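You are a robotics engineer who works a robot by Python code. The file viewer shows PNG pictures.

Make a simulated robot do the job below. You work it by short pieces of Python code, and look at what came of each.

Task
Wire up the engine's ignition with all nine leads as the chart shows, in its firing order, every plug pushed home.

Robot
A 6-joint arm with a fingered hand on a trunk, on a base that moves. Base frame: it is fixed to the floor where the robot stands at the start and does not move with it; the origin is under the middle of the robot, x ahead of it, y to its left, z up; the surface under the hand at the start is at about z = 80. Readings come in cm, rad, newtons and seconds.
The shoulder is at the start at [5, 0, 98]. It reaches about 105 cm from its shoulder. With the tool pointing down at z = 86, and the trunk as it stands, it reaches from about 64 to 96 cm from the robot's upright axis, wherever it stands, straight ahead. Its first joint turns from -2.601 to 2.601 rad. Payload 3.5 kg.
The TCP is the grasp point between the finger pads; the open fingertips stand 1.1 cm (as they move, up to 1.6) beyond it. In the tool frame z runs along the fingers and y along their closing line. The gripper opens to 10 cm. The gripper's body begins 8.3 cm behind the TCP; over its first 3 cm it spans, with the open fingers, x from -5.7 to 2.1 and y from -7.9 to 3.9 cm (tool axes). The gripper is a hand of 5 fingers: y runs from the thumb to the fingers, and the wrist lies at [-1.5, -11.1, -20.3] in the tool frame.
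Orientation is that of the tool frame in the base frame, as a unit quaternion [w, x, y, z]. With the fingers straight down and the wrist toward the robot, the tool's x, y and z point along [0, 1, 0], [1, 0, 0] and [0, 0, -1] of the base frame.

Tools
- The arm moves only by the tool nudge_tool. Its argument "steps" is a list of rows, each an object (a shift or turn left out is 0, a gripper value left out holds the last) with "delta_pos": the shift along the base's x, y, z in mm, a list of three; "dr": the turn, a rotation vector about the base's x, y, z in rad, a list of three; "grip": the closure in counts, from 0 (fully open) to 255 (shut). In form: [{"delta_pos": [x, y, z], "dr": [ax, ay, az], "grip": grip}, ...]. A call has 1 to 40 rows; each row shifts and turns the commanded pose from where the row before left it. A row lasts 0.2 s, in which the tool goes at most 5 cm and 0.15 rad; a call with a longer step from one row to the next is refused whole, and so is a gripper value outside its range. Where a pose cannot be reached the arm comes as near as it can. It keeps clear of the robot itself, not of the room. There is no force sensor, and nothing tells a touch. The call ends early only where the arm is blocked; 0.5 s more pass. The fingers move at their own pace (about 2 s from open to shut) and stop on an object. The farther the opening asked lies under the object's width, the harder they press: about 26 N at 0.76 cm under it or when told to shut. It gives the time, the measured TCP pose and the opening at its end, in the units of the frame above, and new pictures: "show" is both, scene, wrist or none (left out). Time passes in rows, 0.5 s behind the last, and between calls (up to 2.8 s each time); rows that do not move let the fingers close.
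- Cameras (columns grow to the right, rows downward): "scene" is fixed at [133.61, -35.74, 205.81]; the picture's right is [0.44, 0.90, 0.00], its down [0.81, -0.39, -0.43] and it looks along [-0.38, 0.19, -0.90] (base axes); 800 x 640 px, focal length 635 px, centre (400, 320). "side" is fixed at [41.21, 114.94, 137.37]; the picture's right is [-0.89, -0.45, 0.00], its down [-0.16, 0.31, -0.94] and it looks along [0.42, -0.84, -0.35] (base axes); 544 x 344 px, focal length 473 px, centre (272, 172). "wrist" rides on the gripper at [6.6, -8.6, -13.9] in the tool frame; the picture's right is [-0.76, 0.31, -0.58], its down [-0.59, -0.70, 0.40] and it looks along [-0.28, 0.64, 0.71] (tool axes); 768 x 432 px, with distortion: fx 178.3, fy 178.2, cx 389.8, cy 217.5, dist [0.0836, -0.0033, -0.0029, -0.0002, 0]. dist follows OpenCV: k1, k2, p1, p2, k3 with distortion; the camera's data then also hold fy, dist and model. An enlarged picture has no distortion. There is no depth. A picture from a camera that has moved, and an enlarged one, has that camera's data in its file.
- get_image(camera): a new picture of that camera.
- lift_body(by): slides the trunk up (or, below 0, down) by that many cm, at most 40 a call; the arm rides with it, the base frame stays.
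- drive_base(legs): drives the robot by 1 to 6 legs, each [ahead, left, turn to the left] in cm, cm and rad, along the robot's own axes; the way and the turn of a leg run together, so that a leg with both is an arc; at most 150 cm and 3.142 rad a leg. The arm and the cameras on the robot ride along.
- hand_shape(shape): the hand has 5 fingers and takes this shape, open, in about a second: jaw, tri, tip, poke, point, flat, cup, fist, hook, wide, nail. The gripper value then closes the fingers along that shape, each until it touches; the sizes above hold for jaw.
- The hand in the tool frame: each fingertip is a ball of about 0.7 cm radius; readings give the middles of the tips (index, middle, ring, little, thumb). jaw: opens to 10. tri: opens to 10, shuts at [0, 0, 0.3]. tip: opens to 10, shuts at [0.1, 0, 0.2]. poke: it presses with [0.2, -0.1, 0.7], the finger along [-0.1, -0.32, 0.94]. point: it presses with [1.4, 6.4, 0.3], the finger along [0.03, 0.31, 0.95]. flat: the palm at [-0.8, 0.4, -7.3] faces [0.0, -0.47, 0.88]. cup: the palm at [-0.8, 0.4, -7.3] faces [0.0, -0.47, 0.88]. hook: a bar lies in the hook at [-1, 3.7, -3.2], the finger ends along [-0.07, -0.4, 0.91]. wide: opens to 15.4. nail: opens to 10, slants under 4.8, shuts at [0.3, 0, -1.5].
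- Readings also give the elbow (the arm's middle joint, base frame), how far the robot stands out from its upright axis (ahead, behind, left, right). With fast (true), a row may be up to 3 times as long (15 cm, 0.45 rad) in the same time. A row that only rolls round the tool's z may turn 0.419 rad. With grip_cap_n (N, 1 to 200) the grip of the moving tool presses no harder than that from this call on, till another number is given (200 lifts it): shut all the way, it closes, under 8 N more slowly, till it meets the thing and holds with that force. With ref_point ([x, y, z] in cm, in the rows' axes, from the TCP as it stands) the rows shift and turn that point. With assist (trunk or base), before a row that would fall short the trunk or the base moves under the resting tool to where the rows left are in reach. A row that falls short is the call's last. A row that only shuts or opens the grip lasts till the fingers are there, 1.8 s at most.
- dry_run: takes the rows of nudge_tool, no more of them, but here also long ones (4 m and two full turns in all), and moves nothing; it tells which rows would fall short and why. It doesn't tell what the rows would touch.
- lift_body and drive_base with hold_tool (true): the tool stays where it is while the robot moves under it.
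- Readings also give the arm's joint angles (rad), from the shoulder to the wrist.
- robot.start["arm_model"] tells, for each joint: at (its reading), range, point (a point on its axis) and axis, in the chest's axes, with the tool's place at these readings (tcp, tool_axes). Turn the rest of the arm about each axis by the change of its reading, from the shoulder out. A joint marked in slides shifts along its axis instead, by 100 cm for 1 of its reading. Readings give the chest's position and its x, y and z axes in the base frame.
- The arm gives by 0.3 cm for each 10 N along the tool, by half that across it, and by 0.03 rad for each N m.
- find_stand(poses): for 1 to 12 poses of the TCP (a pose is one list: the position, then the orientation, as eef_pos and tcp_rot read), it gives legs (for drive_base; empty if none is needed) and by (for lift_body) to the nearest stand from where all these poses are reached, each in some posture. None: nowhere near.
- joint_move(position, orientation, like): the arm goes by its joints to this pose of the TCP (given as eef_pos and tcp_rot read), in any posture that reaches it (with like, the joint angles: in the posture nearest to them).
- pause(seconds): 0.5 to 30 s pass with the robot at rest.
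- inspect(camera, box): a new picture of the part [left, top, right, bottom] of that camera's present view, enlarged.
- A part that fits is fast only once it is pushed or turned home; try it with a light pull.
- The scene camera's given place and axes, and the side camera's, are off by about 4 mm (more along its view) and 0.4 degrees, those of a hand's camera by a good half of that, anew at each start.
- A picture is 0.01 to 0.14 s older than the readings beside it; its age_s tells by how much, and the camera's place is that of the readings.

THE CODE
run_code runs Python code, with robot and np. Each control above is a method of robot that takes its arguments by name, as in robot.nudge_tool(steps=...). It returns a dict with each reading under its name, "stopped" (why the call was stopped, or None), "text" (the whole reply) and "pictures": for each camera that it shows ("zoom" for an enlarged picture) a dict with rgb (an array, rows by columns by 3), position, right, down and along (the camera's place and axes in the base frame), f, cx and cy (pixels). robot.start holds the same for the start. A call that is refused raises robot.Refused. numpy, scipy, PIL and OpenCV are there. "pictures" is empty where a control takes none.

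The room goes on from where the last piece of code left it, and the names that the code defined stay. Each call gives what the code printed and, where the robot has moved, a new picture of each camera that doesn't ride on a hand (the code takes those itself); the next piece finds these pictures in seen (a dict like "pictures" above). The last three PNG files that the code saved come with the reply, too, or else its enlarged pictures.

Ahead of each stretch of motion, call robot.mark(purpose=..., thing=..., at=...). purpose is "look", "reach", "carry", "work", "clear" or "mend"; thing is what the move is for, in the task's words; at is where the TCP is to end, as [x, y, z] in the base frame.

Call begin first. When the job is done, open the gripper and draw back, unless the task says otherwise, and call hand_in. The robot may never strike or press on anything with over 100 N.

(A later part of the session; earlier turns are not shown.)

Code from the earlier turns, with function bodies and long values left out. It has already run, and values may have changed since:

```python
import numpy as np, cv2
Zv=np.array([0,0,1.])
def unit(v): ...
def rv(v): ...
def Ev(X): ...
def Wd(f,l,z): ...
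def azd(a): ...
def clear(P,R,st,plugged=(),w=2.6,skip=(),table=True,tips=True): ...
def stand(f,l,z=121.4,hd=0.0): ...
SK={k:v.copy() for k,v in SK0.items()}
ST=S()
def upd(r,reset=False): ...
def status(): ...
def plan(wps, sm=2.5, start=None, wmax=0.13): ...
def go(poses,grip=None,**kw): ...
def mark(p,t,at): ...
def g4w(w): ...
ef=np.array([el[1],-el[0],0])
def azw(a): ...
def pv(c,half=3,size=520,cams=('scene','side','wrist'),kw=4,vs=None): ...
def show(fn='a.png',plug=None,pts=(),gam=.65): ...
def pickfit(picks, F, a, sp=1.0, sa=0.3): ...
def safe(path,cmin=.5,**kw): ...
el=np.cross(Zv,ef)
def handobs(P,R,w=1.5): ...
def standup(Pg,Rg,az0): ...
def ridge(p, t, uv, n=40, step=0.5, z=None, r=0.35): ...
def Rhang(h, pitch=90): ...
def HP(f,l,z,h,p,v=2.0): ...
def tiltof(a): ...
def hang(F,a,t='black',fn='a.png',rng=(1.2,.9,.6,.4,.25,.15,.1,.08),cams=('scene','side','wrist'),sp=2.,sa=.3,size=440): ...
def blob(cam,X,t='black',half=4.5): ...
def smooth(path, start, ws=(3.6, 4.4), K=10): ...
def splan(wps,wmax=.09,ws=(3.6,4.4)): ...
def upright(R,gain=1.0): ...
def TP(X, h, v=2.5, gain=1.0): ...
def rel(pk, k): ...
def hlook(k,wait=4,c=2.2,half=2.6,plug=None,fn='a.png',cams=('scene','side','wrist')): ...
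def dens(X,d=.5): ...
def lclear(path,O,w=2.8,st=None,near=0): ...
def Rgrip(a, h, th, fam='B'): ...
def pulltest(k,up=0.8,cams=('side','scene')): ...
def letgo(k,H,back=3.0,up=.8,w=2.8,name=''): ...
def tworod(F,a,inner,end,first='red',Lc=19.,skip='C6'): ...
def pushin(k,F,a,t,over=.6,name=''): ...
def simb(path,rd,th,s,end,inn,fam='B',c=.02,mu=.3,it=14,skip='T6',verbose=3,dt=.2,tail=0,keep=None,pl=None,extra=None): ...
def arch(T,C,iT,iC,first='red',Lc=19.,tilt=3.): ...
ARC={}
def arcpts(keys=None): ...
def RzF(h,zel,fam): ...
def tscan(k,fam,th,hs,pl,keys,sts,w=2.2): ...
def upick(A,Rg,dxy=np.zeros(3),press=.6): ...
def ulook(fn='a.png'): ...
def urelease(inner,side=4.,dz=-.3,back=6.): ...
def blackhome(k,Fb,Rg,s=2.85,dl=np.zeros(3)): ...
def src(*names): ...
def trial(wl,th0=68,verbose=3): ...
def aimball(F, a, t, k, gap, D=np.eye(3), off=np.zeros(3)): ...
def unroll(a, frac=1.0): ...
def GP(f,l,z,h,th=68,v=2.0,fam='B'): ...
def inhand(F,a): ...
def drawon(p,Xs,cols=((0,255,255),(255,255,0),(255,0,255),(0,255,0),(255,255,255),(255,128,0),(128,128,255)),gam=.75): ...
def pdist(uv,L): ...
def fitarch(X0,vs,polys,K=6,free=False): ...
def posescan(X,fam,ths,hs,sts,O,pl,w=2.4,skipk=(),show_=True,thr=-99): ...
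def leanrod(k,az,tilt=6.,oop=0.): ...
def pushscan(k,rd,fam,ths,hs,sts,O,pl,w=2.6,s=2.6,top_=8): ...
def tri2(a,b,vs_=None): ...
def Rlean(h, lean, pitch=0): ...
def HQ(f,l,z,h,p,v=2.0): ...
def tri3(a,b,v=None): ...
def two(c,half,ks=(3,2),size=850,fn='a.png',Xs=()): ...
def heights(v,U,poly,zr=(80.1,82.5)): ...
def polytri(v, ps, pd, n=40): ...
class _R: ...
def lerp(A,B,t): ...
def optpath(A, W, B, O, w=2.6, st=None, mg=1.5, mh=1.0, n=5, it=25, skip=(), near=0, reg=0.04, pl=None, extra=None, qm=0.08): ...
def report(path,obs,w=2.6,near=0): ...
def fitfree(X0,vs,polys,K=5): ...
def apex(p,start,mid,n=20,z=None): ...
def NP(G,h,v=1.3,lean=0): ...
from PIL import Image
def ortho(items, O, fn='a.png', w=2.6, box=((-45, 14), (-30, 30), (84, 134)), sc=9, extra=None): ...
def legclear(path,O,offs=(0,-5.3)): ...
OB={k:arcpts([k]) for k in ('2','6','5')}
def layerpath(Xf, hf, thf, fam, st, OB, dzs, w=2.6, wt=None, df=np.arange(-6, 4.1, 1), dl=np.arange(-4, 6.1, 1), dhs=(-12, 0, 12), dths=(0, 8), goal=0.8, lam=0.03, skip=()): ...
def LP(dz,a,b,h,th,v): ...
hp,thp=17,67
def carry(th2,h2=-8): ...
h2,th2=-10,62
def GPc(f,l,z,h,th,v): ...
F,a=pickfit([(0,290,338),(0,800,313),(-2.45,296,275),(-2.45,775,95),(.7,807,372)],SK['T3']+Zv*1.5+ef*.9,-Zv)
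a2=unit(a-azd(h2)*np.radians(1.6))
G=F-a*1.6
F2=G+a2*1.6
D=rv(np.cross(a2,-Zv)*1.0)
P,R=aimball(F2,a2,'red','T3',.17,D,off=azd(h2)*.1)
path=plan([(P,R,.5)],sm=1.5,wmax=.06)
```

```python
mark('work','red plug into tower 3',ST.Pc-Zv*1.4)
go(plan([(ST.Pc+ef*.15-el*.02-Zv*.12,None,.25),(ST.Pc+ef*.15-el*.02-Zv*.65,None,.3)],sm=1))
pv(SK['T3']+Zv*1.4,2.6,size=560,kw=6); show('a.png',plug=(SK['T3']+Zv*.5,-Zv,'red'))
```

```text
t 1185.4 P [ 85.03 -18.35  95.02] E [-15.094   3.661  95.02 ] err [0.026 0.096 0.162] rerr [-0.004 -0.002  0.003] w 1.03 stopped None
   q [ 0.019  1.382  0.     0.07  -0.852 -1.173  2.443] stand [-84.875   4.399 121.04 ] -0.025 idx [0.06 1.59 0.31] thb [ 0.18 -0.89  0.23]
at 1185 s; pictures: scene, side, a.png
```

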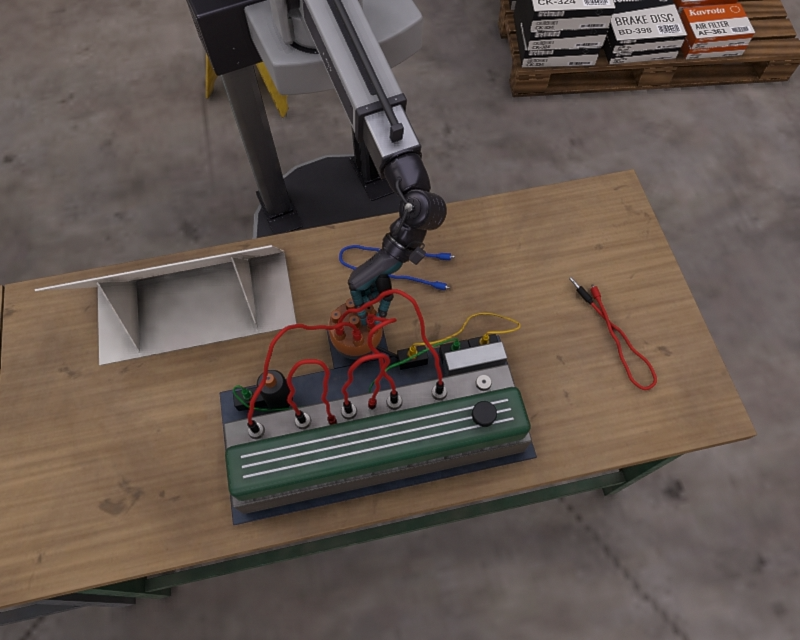

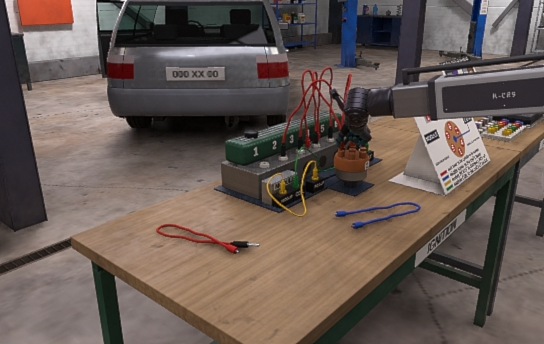

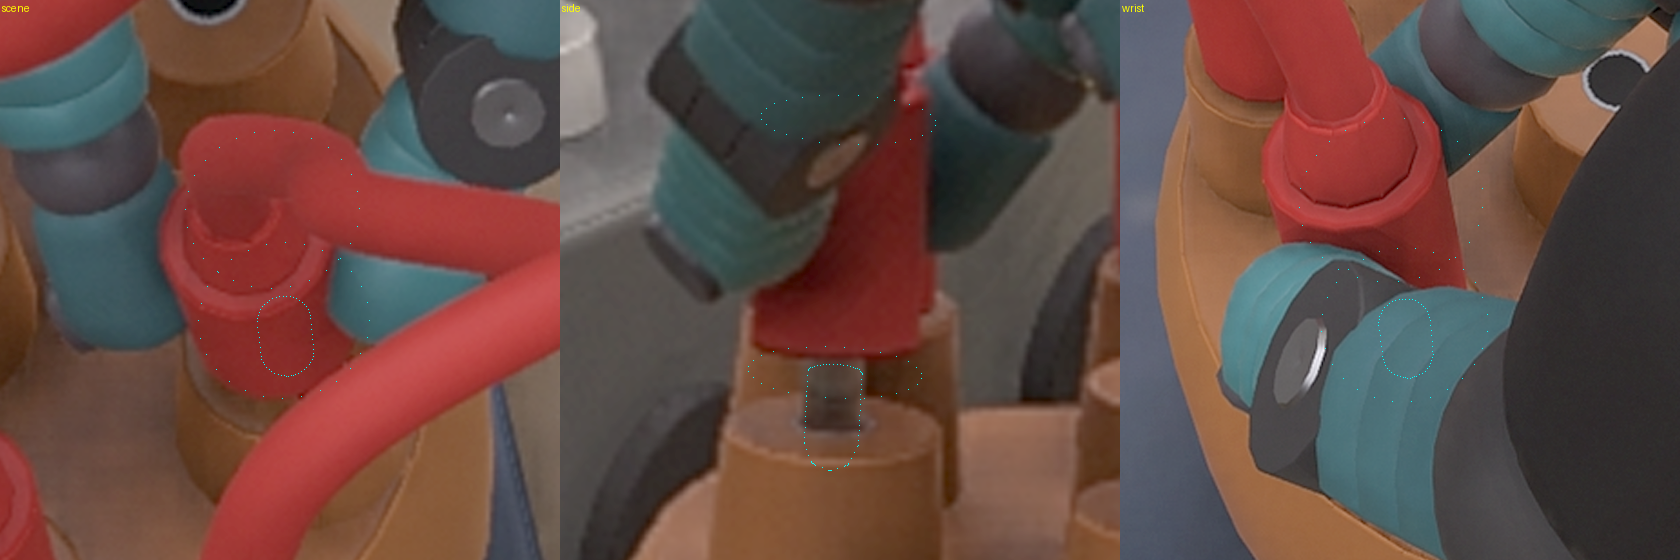

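```python
go(plan([(ST.Pc-ef*.12+el*.17,None,.2)],sm=1)); 
upd(robot.nudge_tool(steps=[{'grip':255},{}],grip_cap_n=200)); status()
pv(SK['T3']+Zv*1.4,2.6,size=560,kw=6); show('a.png',plug=(SK['T3']+Zv*.75,-Zv,'red'))
```

```text
t 1185.8 P [ 84.99 -18.35  95.01] E [-15.133   3.652  95.01 ] err [ 0.063 -0.098  0.152] rerr [-0.004 -0.002  0.001] w 1.01 stopped None
   q [ 0.017  1.382  0.     0.07  -0.853 -1.175  2.445] stand [-84.872   4.39  121.03 ] -0.025 idx [0.06 1.59 0.31] thb [ 0.09 -0.9   0.25]
t 1186.8 P [ 85.   -18.31  94.97] E [-15.132   3.693  94.97 ] err [ 0.073 -0.058  0.112] rerr [-0.004 -0.002  0.003] w 0.8 stopped None
   q [ 0.016  1.382  0.     0.07  -0.853 -1.175  2.445] stand [-84.875   4.399 121.03 ] -0.025 idx [0.14 1.55 0.32] thb [ 0.13 -0.73  0.29]
at 1187 s; pictures: scene, side, a.png
```

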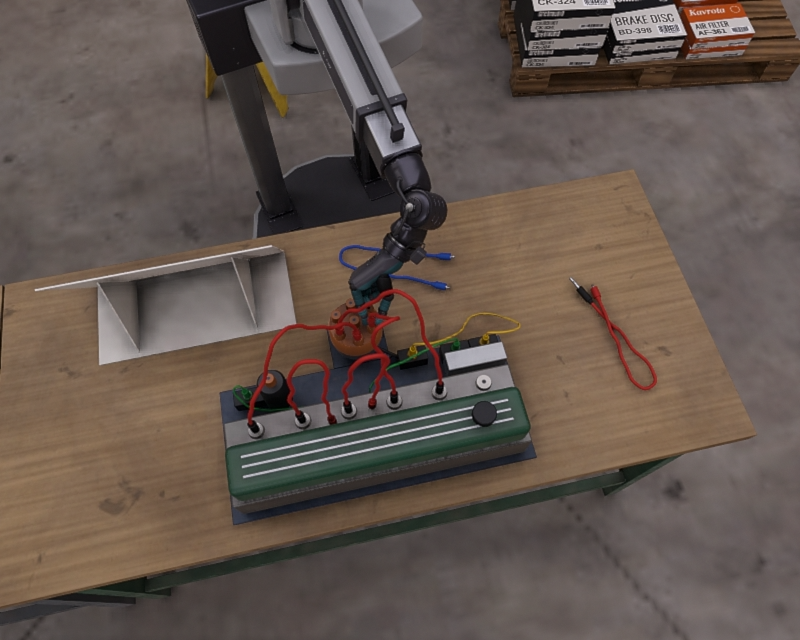

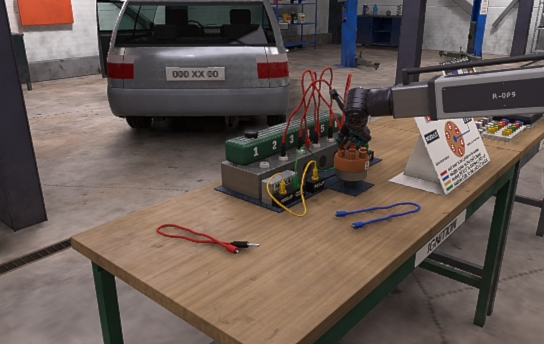

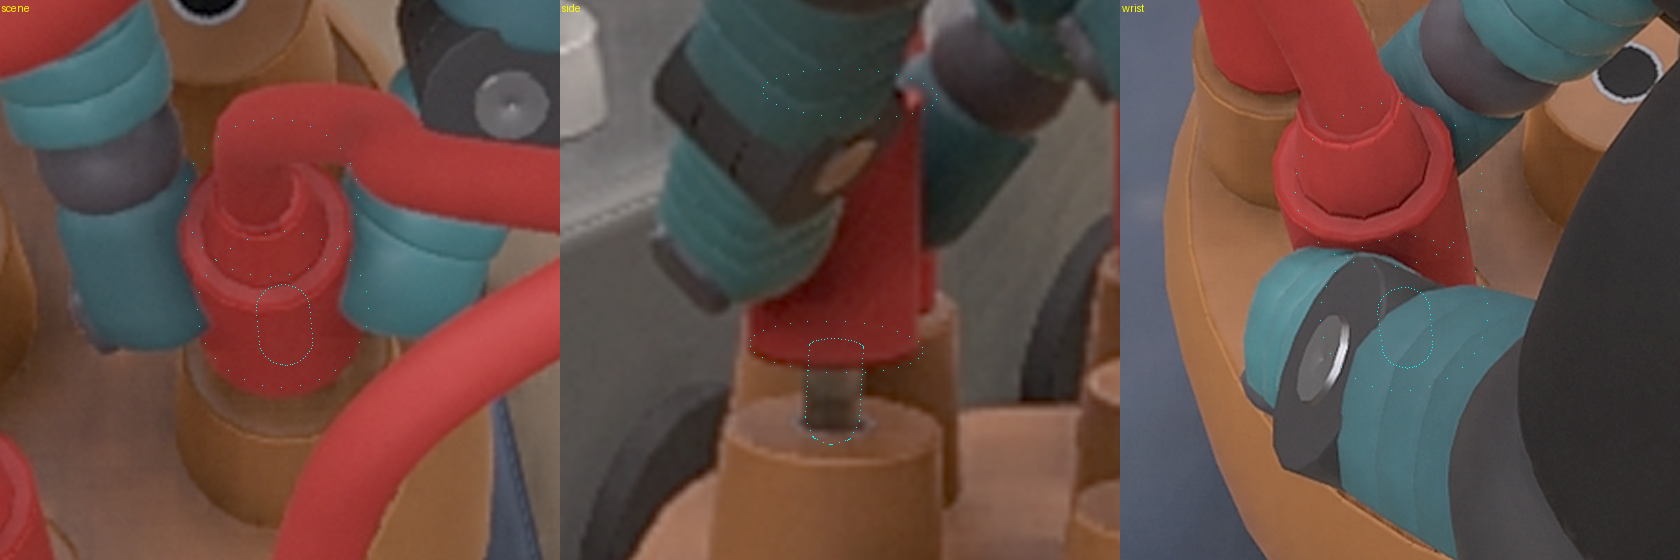

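```python
P0=ST.Pc.copy(); dd=-ef*.15+el*.05
go(plan([(P0+dd-Zv*.25,None,.3),(P0+dd-Zv*1.4,None,.4)],sm=1))
pv(SK['T3']+Zv*1.2,2.6,size=560,kw=6); show('a.png',plug=(SK['T3'],-Zv,'red'))
```

```text
t 1188.2 P [ 84.68 -18.3   93.94] E [-15.446   3.628  93.94 ] err [-0.113 -0.131  0.482] rerr [-0.007 -0.006  0.002] w 0.7 stopped None
   q [ 0.016  1.361  0.     0.07  -0.866 -1.162  2.466] stand [-85.025   4.425 121.25 ] -0.024 idx [0.12 1.42 0.29] thb [ 0.31 -0.94  0.26]
at 1188 s; pictures: scene, side, a.png
```

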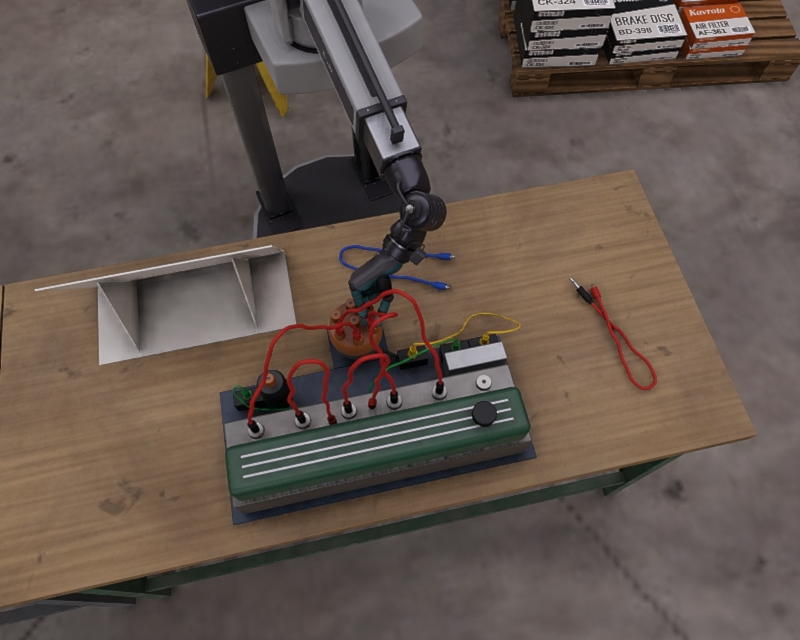

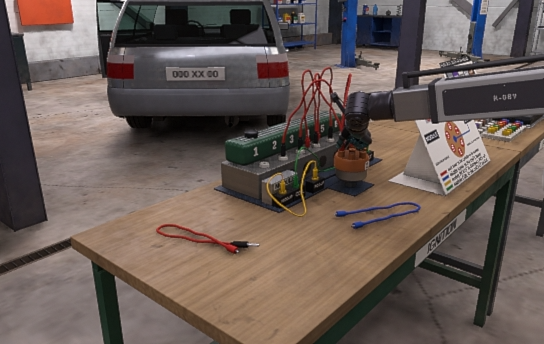

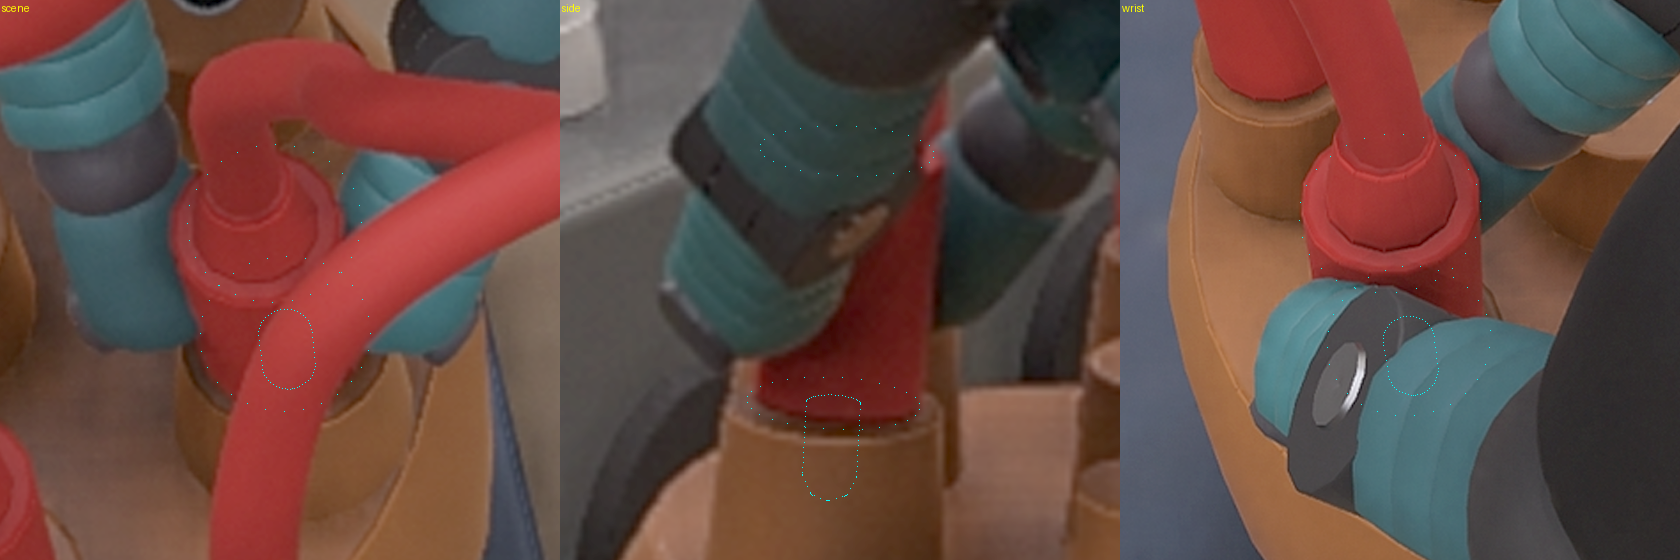

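```python
go(plan([(ST.Pc+el*.14+ef*.03-Zv*.2,None,.15)],sm=1))
pv(SK['T3']+Zv*.5,1.6,size=560,kw=6,cams=('side',)); im1=ST.pv[0]['rgb'].copy(); z1=ST.P[2]
e=(ST.P-ST.Pc)[2]
go(plan([(ST.Pc+Zv*(e+.3),None,.3)],sm=1)); print('rose',ST.P[2]-z1)
pv(SK['T3']+Zv*.5,1.6,size=560,kw=6,cams=('side',)); im2=ST.pv[0]['rgb'].copy()
pv(SK['T2']+Zv*.5,1.6,size=560,kw=6,cams=('side',)); im3=ST.pv[0]['rgb'].copy()
Image.fromarray(np.clip(255*(np.hstack([im1,im2,im3])/255.)**.65,0,255).astype(np.uint8)).save('a.png')
```

```text
t 1189.1 P [ 84.72 -18.24  94.08] E [-15.421   3.695  94.08 ] err [-0.135 -0.2    0.822] rerr [-0.011 -0.004  0.003] w 1.06 stopped None
   q [ 0.012  1.36   0.     0.072 -0.869 -1.164  2.47 ] stand [-85.054   4.377 121.25 ] -0.025 idx [0.02 1.51 0.35] thb [ 0.4  -0.81  0.24]
t 1190.4 P [ 84.8  -18.04  94.25] E [-15.39    3.909  94.25 ] err [-0.055 -0.    -0.13 ] rerr [-0.003 -0.    -0.001] w 1.04 stopped None
   q [ 0.012  1.368  0.     0.07  -0.859 -1.173  2.457] stand [-84.878   4.327 120.96 ] -0.025 idx [0.02 1.51 0.35] thb [ 0.27 -0.74  0.29]
rose 0.1700000000000017
at 1190 s; pictures: scene, side, a.png
```

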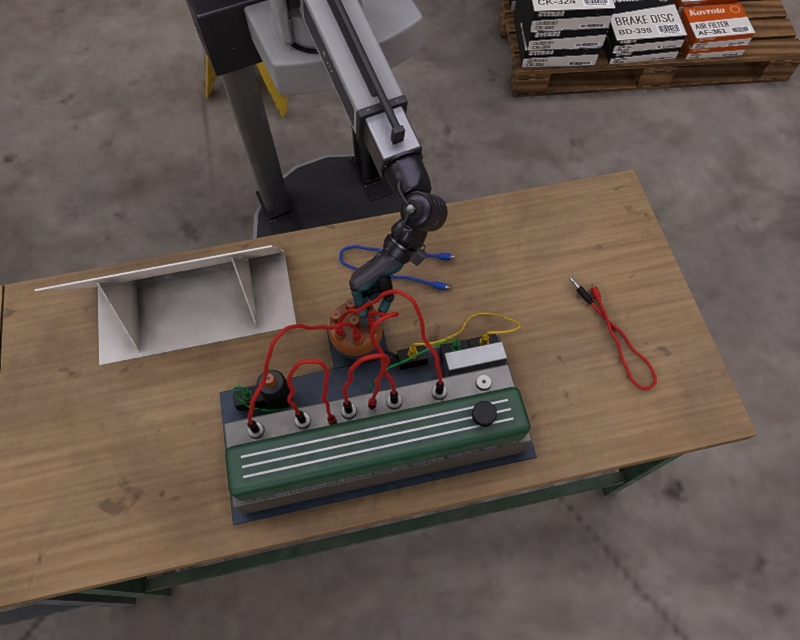

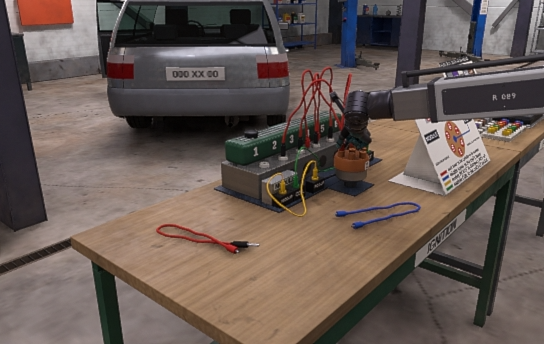

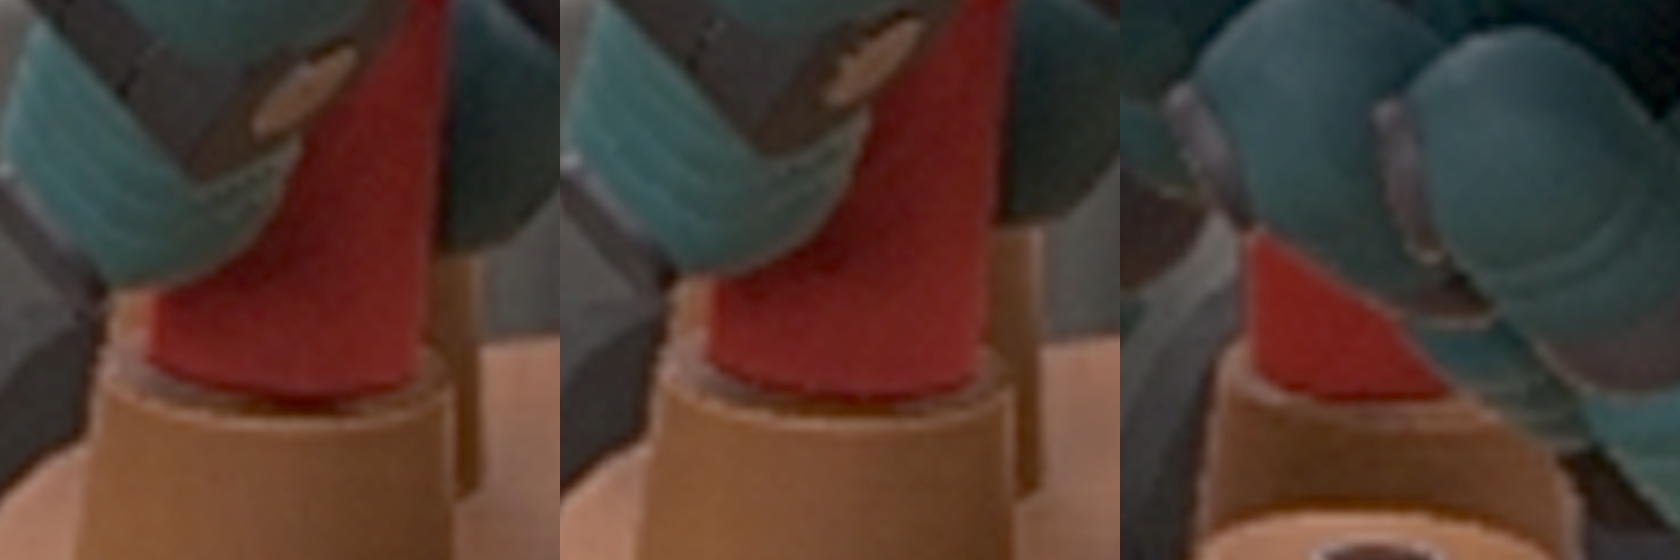

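```python
go(plan([(ST.Pc+azd(45)*.1-Zv*.85,None,.3),(ST.Pc+azd(45)*.1-Zv*.3,None,.3)],sm=1))
ST.plugged.append('T3')
P1=ST.Pc.copy(); P2=P1-azd(h2)*2.2+Zv*1.6; P3=P2-ef*1.5+el*3+Zv*3; mark('clear','red plug on tower 3',P3)
path=[(P1,ST.Rc)]*4+plan([(P2,None,1.0),(P3,None,1.4)],start=(P1,ST.Rc),sm=2)
if safe(path[5:],-.3,w=2.6):
    go(path,grip={0:g4w(2.5)}); upd(robot.pause(seconds=1))
    vs=two(Wd(-8,0,102),17,ks=(3,3),size=950)
```

```text
t 1192.0 P [ 84.9  -18.13  94.09] E [-15.272   3.845  94.09 ] err [-0.04  -0.143  0.01 ] rerr [-0.006 -0.001  0.002] w 1.08 stopped None
   q [ 0.012  1.367  0.     0.07  -0.862 -1.171  2.463] stand [-84.82    4.341 121.01 ] -0.025 idx [0.11 1.63 0.32] thb [ 0.26 -0.72  0.3 ]
rows 7 clear (-0.04, 'pT3', 'idx', 0) qmargin (np.float64(0.177), 6, array([-0.07,  1.44,  0.  ,  0.04, -0.84, -1.28,  2.46])) jump 0.03 qend [-0.07  1.44  0.    0.04 -0.84 -1.28  2.46]
   self 6.62
t 1195.9 P [ 81.89 -13.74  98.79] E [-19.226   7.408  98.79 ] err [-0.277  0.101  0.11 ] rerr [ 0.    -0.003  0.002] w 2.48 stopped None
   q [-0.068  1.443  0.     0.033 -0.841 -1.279  2.454] stand [-84.809   4.384 121.01 ] -0.025 idx [-0.02  1.9   0.4 ] thb [ 0.03 -2.    0.31]
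at 1197 s; pictures: scene, side, a.png
```

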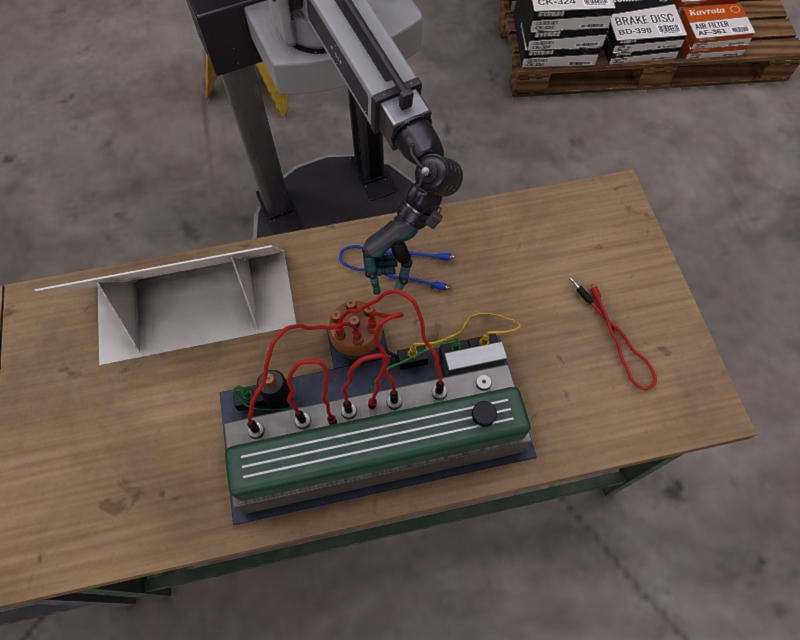

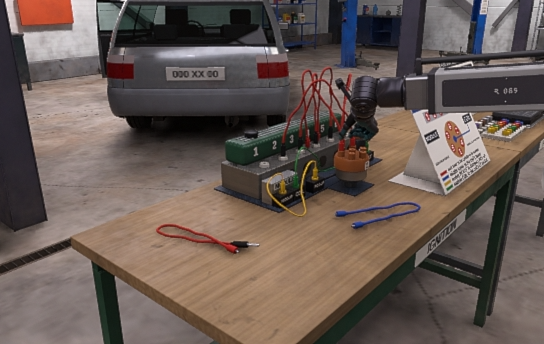

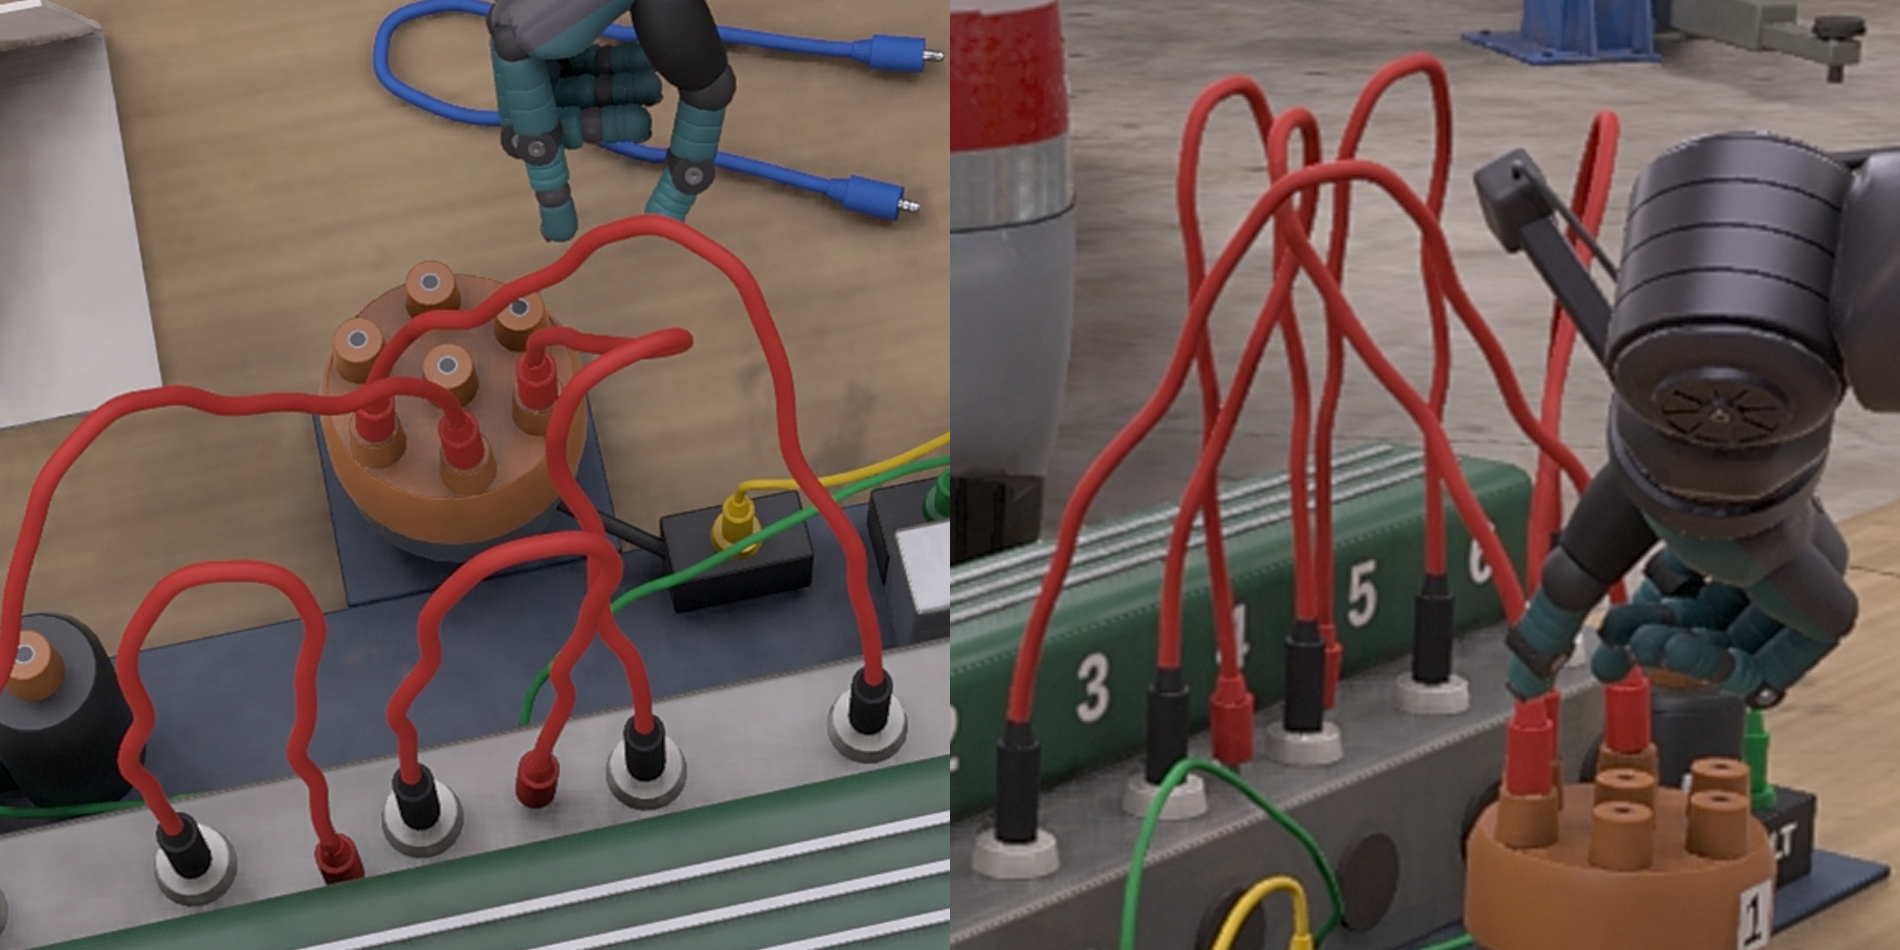

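```python
ps=[(535,352),(545,335),(580,342),(630,348),(665,347),(683,338),(660,345),(620,360),(580,382),(560,415),(557,465),(590,520),(597,570),(605,625),(635,665),(645,725)]
pd=[(1530,690),(1515,605),(1480,520),(1435,420),(1385,360),(1335,295),(1290,230),(1277,160),(1298,115),(1312,150),(1308,240),(1270,330),(1220,430),(1185,520),(1170,600),(1168,665)]
X3=polytri(vs,ps,pd,28); print(Ev(X3).round(1).tolist())
ARC['3']=np.vstack([SK['T3'],X3,SK['C3'],SK['C3']-Zv*3]); OB['3']=dens(ARC['3'][:-1])
vs=two(Wd(-33,12,80.5),15,ks=(3,3),size=950)
```

```text
length 45.4
[[-14.9, 3.4, 96.3], [-14.5, 3.5, 97.9], [-14.1, 3.7, 99.5], [-13.3, 3.8, 101.0], [-12.5, 3.9, 102.5], [-11.7, 4.0, 104.0], [-10.9, 4.3, 105.4], [-10.0, 4.9, 106.7], [-9.1, 5.5, 108.0], [-8.3, 6.2, 109.3], [-7.5, 6.9, 110.6], [-7.0, 7.4, 112.1], [-6.3, 6.9, 113.5], [-5.7, 5.7, 114.5], [-5.4, 4.4, 114.4], [-4.9, 3.2, 113.6], [-4.5, 2.7, 112.1], [-4.3, 2.6, 110.5], [-3.9, 2.9, 108.9], [-3.4, 3.3, 107.3], [-2.7, 3.4, 105.8], [-1.9, 3.3, 104.3], [-1.2, 3.4, 102.8], [-0.8, 3.8, 101.3], [-0.4, 4.2, 99.7], [-0.1, 4.3, 98.0], [0.0, 4.3, 96.3], [-0.0, 4.4, 94.7]]
at 1197 s; pictures: a.png
```

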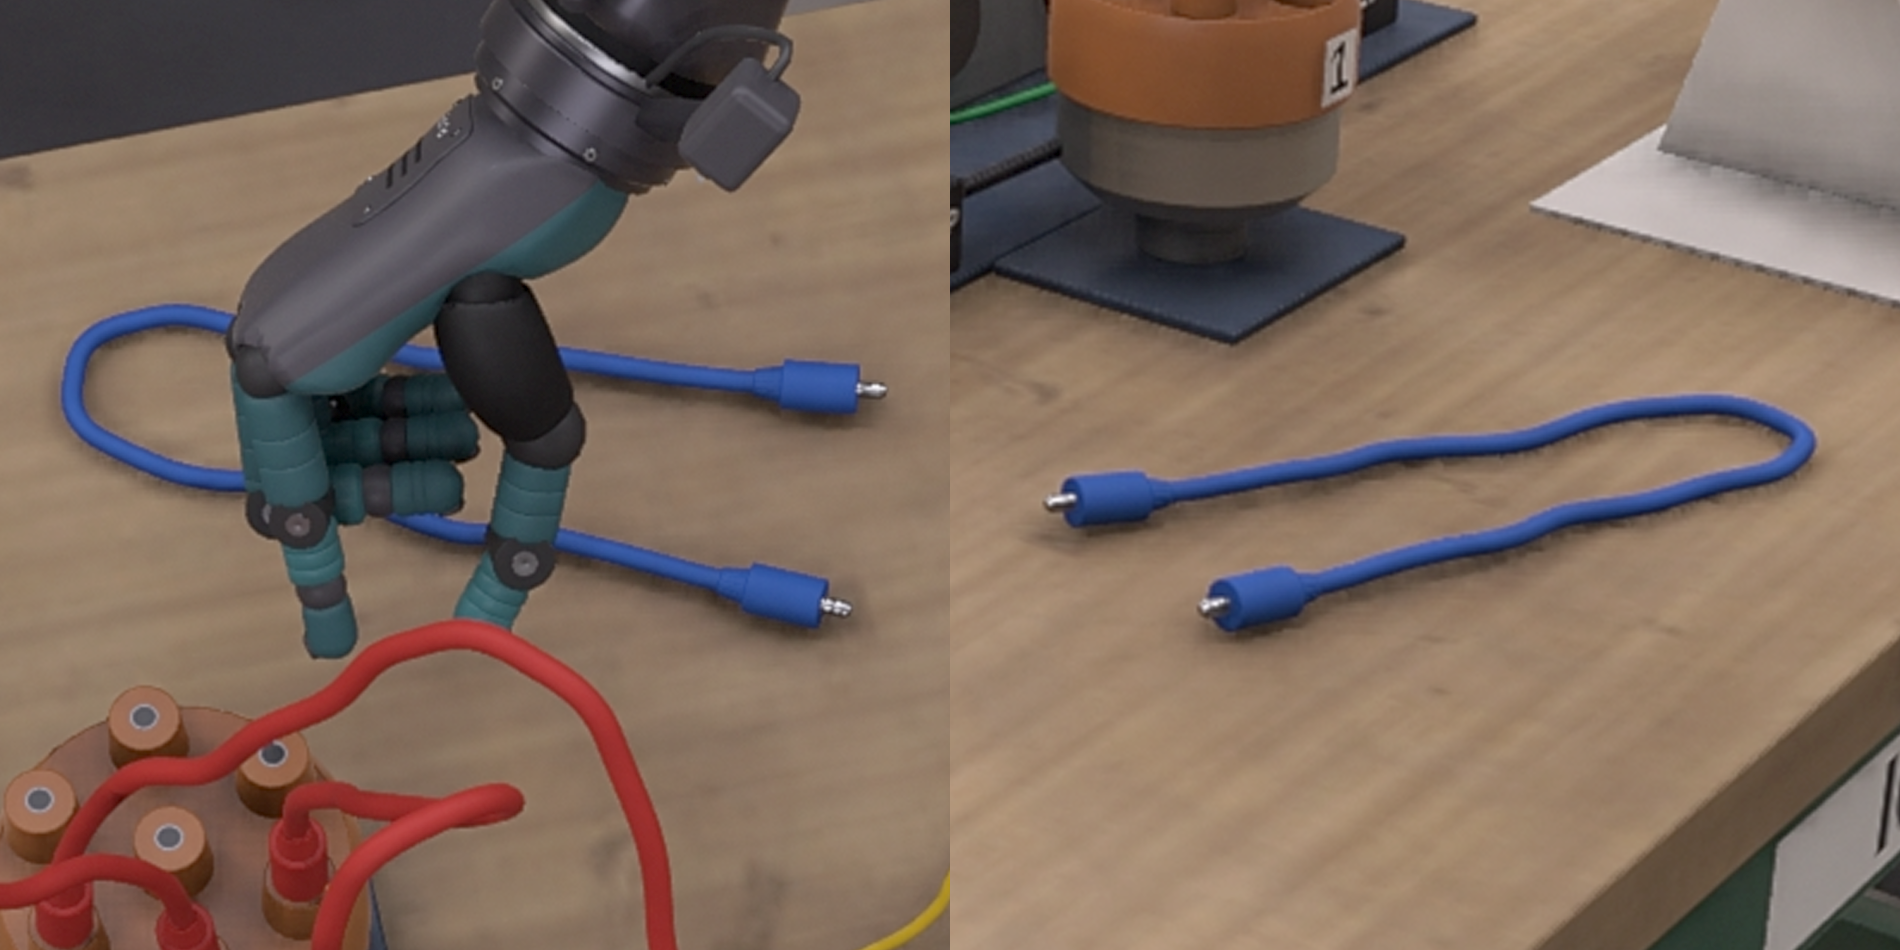

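```python
F1=tri3((822,603),(1073,502)); E1=tri3((722,580),(1170,491)); F2=tri3((857,388),(1225,605)); E2=tri3((752,380),(1330,582)); Ub=tri3((72,385),(1803,435))
a1=unit(F1-E1); a2=unit(F2-E2); print(Ev(np.array([F1,E1,F2,E2,Ub])).round(2),azw(a1)+13.7,azw(a2)+13.7,a1[2],a2[2])
src('Rpick','lyingrod','handobs')
Oall=arcpts(['6','2','3','5','4'])
sts=[stand(-82,l,121.1,-.025) for l in (-10,4,20,35,48)]
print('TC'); o=posescan(SK['TC']+Zv*1.6,'B',(50,60,70,77),(0,10,20,30,40,50),sts,Oall,ST.plugged,w=1.6,skipk=('sTC',),thr=-1)
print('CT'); o=posescan(SK['CT']+Zv*1.6,'B',(50,60,70,77),(0,15,30,45,60,75,90),sts,Oall,ST.plugged,w=1.6,skipk=('sCT',),thr=1)
```

```text
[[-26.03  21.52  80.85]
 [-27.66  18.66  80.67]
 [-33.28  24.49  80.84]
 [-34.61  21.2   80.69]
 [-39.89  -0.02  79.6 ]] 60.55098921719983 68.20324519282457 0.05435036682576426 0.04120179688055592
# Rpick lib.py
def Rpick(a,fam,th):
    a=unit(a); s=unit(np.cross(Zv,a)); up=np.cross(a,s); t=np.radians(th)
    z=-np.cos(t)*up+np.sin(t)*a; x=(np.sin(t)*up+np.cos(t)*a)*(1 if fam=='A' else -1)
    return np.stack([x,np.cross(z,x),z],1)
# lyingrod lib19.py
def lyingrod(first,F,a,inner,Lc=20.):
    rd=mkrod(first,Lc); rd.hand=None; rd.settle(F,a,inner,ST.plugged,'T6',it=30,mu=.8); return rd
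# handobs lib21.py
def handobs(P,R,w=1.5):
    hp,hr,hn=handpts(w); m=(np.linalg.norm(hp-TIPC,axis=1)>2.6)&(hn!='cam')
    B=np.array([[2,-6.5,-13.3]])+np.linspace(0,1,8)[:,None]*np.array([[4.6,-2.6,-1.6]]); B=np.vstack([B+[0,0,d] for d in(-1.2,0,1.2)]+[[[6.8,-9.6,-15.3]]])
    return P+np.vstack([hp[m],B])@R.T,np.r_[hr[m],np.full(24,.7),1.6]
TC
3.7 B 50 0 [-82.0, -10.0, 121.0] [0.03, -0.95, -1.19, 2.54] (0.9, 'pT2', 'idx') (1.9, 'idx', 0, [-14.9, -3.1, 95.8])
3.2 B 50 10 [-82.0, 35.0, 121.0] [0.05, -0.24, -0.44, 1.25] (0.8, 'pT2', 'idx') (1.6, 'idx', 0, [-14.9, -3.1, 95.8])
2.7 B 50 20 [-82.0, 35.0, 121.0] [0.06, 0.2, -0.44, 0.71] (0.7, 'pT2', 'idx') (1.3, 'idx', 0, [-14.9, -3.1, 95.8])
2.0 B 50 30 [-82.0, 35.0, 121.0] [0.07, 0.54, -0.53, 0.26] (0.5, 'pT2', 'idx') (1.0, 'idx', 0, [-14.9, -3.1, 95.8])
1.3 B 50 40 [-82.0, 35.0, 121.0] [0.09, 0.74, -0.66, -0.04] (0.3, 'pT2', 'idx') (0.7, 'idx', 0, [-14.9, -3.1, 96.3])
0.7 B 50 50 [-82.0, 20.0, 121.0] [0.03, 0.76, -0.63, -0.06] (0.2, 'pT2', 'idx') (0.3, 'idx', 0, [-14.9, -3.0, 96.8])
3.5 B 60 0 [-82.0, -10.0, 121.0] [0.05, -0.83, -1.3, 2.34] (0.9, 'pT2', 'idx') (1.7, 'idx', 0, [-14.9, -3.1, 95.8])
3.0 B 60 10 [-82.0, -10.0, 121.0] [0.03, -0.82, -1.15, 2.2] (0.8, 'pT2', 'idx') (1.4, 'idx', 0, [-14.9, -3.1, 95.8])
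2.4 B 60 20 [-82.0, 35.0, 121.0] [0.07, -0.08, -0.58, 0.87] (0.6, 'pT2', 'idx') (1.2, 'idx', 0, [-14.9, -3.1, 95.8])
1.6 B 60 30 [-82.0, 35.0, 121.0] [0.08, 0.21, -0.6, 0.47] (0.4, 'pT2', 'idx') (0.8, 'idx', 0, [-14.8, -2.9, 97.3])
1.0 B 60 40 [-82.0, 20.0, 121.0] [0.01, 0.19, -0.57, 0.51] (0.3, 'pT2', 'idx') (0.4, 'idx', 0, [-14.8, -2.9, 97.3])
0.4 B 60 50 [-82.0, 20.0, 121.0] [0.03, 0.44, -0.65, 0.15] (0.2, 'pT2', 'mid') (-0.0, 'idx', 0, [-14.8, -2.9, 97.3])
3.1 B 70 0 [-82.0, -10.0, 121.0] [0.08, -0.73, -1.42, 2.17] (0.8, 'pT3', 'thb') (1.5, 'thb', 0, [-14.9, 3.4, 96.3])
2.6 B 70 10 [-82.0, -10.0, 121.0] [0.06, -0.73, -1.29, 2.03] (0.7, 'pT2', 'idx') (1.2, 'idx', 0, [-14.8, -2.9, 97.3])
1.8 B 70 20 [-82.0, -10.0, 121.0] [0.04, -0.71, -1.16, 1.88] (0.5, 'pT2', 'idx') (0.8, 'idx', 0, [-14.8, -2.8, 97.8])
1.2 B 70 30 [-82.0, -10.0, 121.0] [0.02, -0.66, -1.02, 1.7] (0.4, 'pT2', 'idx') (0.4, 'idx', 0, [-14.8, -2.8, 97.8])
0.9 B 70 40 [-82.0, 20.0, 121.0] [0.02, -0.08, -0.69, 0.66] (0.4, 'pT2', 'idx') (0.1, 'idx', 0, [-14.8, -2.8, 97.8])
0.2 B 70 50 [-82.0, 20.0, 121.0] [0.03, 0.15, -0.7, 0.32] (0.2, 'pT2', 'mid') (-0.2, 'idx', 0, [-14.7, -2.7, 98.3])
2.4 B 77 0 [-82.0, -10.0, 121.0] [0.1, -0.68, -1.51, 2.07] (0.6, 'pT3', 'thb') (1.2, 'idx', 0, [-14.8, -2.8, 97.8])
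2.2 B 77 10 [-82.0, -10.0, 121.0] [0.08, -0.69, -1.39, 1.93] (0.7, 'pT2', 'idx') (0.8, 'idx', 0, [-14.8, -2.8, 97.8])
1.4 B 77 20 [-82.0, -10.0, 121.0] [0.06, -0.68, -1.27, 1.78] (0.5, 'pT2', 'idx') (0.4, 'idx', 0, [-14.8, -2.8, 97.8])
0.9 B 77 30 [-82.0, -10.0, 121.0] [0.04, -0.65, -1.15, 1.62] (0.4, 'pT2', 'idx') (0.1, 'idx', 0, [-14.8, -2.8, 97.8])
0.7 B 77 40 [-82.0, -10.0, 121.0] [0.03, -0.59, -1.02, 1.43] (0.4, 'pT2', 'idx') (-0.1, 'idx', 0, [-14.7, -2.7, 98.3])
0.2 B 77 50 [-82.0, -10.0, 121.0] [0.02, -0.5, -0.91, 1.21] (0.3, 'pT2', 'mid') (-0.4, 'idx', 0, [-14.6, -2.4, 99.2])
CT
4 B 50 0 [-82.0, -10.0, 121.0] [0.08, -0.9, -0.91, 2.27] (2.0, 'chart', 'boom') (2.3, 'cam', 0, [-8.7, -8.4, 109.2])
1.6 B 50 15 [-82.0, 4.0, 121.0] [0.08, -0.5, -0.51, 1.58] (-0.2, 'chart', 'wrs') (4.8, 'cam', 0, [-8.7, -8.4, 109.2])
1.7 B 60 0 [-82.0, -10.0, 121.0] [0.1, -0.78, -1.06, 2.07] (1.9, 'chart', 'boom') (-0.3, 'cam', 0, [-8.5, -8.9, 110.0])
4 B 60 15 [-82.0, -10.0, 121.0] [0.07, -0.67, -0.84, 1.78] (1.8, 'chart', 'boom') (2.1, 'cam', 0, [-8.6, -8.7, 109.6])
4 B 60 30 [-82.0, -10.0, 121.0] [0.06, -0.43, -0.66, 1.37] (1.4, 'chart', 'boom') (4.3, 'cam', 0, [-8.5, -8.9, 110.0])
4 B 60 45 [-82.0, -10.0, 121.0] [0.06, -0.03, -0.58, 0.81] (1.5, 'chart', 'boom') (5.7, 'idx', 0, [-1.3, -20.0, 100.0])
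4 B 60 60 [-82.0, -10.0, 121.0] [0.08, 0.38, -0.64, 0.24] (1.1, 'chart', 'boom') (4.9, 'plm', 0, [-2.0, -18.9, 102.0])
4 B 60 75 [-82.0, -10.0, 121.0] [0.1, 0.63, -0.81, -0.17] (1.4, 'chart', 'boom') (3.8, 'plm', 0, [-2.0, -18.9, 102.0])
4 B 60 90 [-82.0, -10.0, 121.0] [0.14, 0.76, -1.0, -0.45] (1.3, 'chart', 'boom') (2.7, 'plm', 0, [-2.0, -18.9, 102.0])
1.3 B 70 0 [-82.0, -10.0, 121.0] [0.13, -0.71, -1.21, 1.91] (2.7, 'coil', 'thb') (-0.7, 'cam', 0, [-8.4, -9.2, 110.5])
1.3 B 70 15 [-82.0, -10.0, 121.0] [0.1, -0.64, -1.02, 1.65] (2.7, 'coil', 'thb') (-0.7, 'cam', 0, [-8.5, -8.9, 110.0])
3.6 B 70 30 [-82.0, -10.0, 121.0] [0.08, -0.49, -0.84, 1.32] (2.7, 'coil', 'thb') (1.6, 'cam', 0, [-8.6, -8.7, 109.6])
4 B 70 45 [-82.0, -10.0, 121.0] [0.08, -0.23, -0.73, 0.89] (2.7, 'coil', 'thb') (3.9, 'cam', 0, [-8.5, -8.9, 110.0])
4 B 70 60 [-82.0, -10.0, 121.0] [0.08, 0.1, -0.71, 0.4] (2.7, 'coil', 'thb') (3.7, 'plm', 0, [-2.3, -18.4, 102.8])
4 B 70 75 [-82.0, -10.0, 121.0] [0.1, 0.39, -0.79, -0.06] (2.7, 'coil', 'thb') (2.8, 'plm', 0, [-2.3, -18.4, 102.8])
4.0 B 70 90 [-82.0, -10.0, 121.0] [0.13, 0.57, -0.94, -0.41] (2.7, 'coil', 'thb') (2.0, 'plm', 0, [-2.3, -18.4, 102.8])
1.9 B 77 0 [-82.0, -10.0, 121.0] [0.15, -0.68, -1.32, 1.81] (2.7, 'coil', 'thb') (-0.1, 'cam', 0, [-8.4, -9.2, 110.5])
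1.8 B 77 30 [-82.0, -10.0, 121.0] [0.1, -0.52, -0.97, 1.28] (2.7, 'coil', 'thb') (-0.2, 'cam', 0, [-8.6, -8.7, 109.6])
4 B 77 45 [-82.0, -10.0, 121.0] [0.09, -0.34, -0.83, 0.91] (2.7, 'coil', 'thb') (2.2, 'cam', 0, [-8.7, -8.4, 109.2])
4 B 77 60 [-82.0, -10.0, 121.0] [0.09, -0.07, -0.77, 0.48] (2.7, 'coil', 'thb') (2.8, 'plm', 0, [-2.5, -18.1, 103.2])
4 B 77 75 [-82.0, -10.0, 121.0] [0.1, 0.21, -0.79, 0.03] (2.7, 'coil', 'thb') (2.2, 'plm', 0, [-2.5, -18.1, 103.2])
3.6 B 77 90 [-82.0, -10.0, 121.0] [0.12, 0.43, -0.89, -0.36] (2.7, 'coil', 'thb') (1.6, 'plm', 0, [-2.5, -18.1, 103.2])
at 1197 s; pictures: none, as the robot has not moved
```

```python
import time
status()
r=robot.get_image(camera='scene')
from PIL import Image
Image.fromarray(r['pictures']['scene']['rgb']).resize((1600,1280)).save('s.png')
r=robot.get_image(camera='side')
Image.fromarray(r['pictures']['side']['rgb']).resize((1632,1032)).save('d.png')
src('plan','splan','go','Rgrip','Rpick','Rhang','Rlean','safe','drive','stand','Ev','Wd','azd')
```

```text
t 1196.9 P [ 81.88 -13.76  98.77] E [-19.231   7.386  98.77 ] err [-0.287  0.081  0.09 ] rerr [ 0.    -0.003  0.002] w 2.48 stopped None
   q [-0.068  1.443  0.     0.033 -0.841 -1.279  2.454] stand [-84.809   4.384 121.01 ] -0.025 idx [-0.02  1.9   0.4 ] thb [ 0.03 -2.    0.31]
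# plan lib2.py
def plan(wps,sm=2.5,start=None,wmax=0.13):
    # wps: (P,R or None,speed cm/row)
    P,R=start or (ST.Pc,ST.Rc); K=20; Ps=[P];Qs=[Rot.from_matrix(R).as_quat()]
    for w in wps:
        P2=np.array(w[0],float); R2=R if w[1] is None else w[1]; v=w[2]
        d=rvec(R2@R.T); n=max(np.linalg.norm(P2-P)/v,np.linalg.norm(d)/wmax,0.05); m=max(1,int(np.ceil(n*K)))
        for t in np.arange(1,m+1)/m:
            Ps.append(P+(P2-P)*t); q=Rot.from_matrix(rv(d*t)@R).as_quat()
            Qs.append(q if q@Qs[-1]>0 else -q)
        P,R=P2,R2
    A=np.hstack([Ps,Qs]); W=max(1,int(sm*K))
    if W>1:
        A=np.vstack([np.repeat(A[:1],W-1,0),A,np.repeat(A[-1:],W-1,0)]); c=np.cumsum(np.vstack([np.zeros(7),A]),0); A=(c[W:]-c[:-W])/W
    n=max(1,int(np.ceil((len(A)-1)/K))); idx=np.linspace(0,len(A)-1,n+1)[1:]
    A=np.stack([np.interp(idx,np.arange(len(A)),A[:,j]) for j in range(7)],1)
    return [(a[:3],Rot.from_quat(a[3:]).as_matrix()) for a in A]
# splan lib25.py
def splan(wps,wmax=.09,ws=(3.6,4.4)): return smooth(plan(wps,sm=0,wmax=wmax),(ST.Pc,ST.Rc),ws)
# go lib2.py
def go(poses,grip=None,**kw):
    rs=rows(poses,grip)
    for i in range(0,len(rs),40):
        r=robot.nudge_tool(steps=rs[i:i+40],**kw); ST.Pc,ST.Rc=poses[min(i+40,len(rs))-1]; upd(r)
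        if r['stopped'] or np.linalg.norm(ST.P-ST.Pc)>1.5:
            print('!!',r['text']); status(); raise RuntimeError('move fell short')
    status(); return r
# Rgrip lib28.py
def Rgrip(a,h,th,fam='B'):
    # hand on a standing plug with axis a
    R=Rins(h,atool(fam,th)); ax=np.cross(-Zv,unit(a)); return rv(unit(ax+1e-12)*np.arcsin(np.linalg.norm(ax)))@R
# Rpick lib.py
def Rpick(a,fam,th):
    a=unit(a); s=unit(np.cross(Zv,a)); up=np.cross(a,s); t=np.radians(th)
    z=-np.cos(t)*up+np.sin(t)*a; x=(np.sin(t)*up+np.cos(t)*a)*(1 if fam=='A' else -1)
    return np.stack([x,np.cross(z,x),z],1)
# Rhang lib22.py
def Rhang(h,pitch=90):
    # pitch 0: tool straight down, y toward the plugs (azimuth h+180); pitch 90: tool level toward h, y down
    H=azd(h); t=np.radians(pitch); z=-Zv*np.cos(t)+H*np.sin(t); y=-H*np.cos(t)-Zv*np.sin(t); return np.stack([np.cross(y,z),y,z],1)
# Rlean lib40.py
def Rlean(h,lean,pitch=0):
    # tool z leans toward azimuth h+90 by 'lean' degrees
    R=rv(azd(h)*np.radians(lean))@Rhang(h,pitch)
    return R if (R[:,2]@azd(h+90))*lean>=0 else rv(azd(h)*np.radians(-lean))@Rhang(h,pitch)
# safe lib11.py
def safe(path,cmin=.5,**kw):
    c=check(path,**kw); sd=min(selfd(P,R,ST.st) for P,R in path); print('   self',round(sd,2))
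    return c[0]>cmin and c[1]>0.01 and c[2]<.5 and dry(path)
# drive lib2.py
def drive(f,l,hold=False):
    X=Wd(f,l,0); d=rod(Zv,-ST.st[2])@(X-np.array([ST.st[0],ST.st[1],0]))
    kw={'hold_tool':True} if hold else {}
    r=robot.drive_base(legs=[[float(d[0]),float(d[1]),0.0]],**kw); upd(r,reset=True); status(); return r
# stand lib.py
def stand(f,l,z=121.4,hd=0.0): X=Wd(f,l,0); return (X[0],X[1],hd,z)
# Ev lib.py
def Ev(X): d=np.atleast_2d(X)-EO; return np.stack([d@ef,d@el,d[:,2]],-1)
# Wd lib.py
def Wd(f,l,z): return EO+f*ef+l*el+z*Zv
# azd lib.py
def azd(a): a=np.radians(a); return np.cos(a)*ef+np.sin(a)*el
at 1197 s; pictures: s.png, d.png
```

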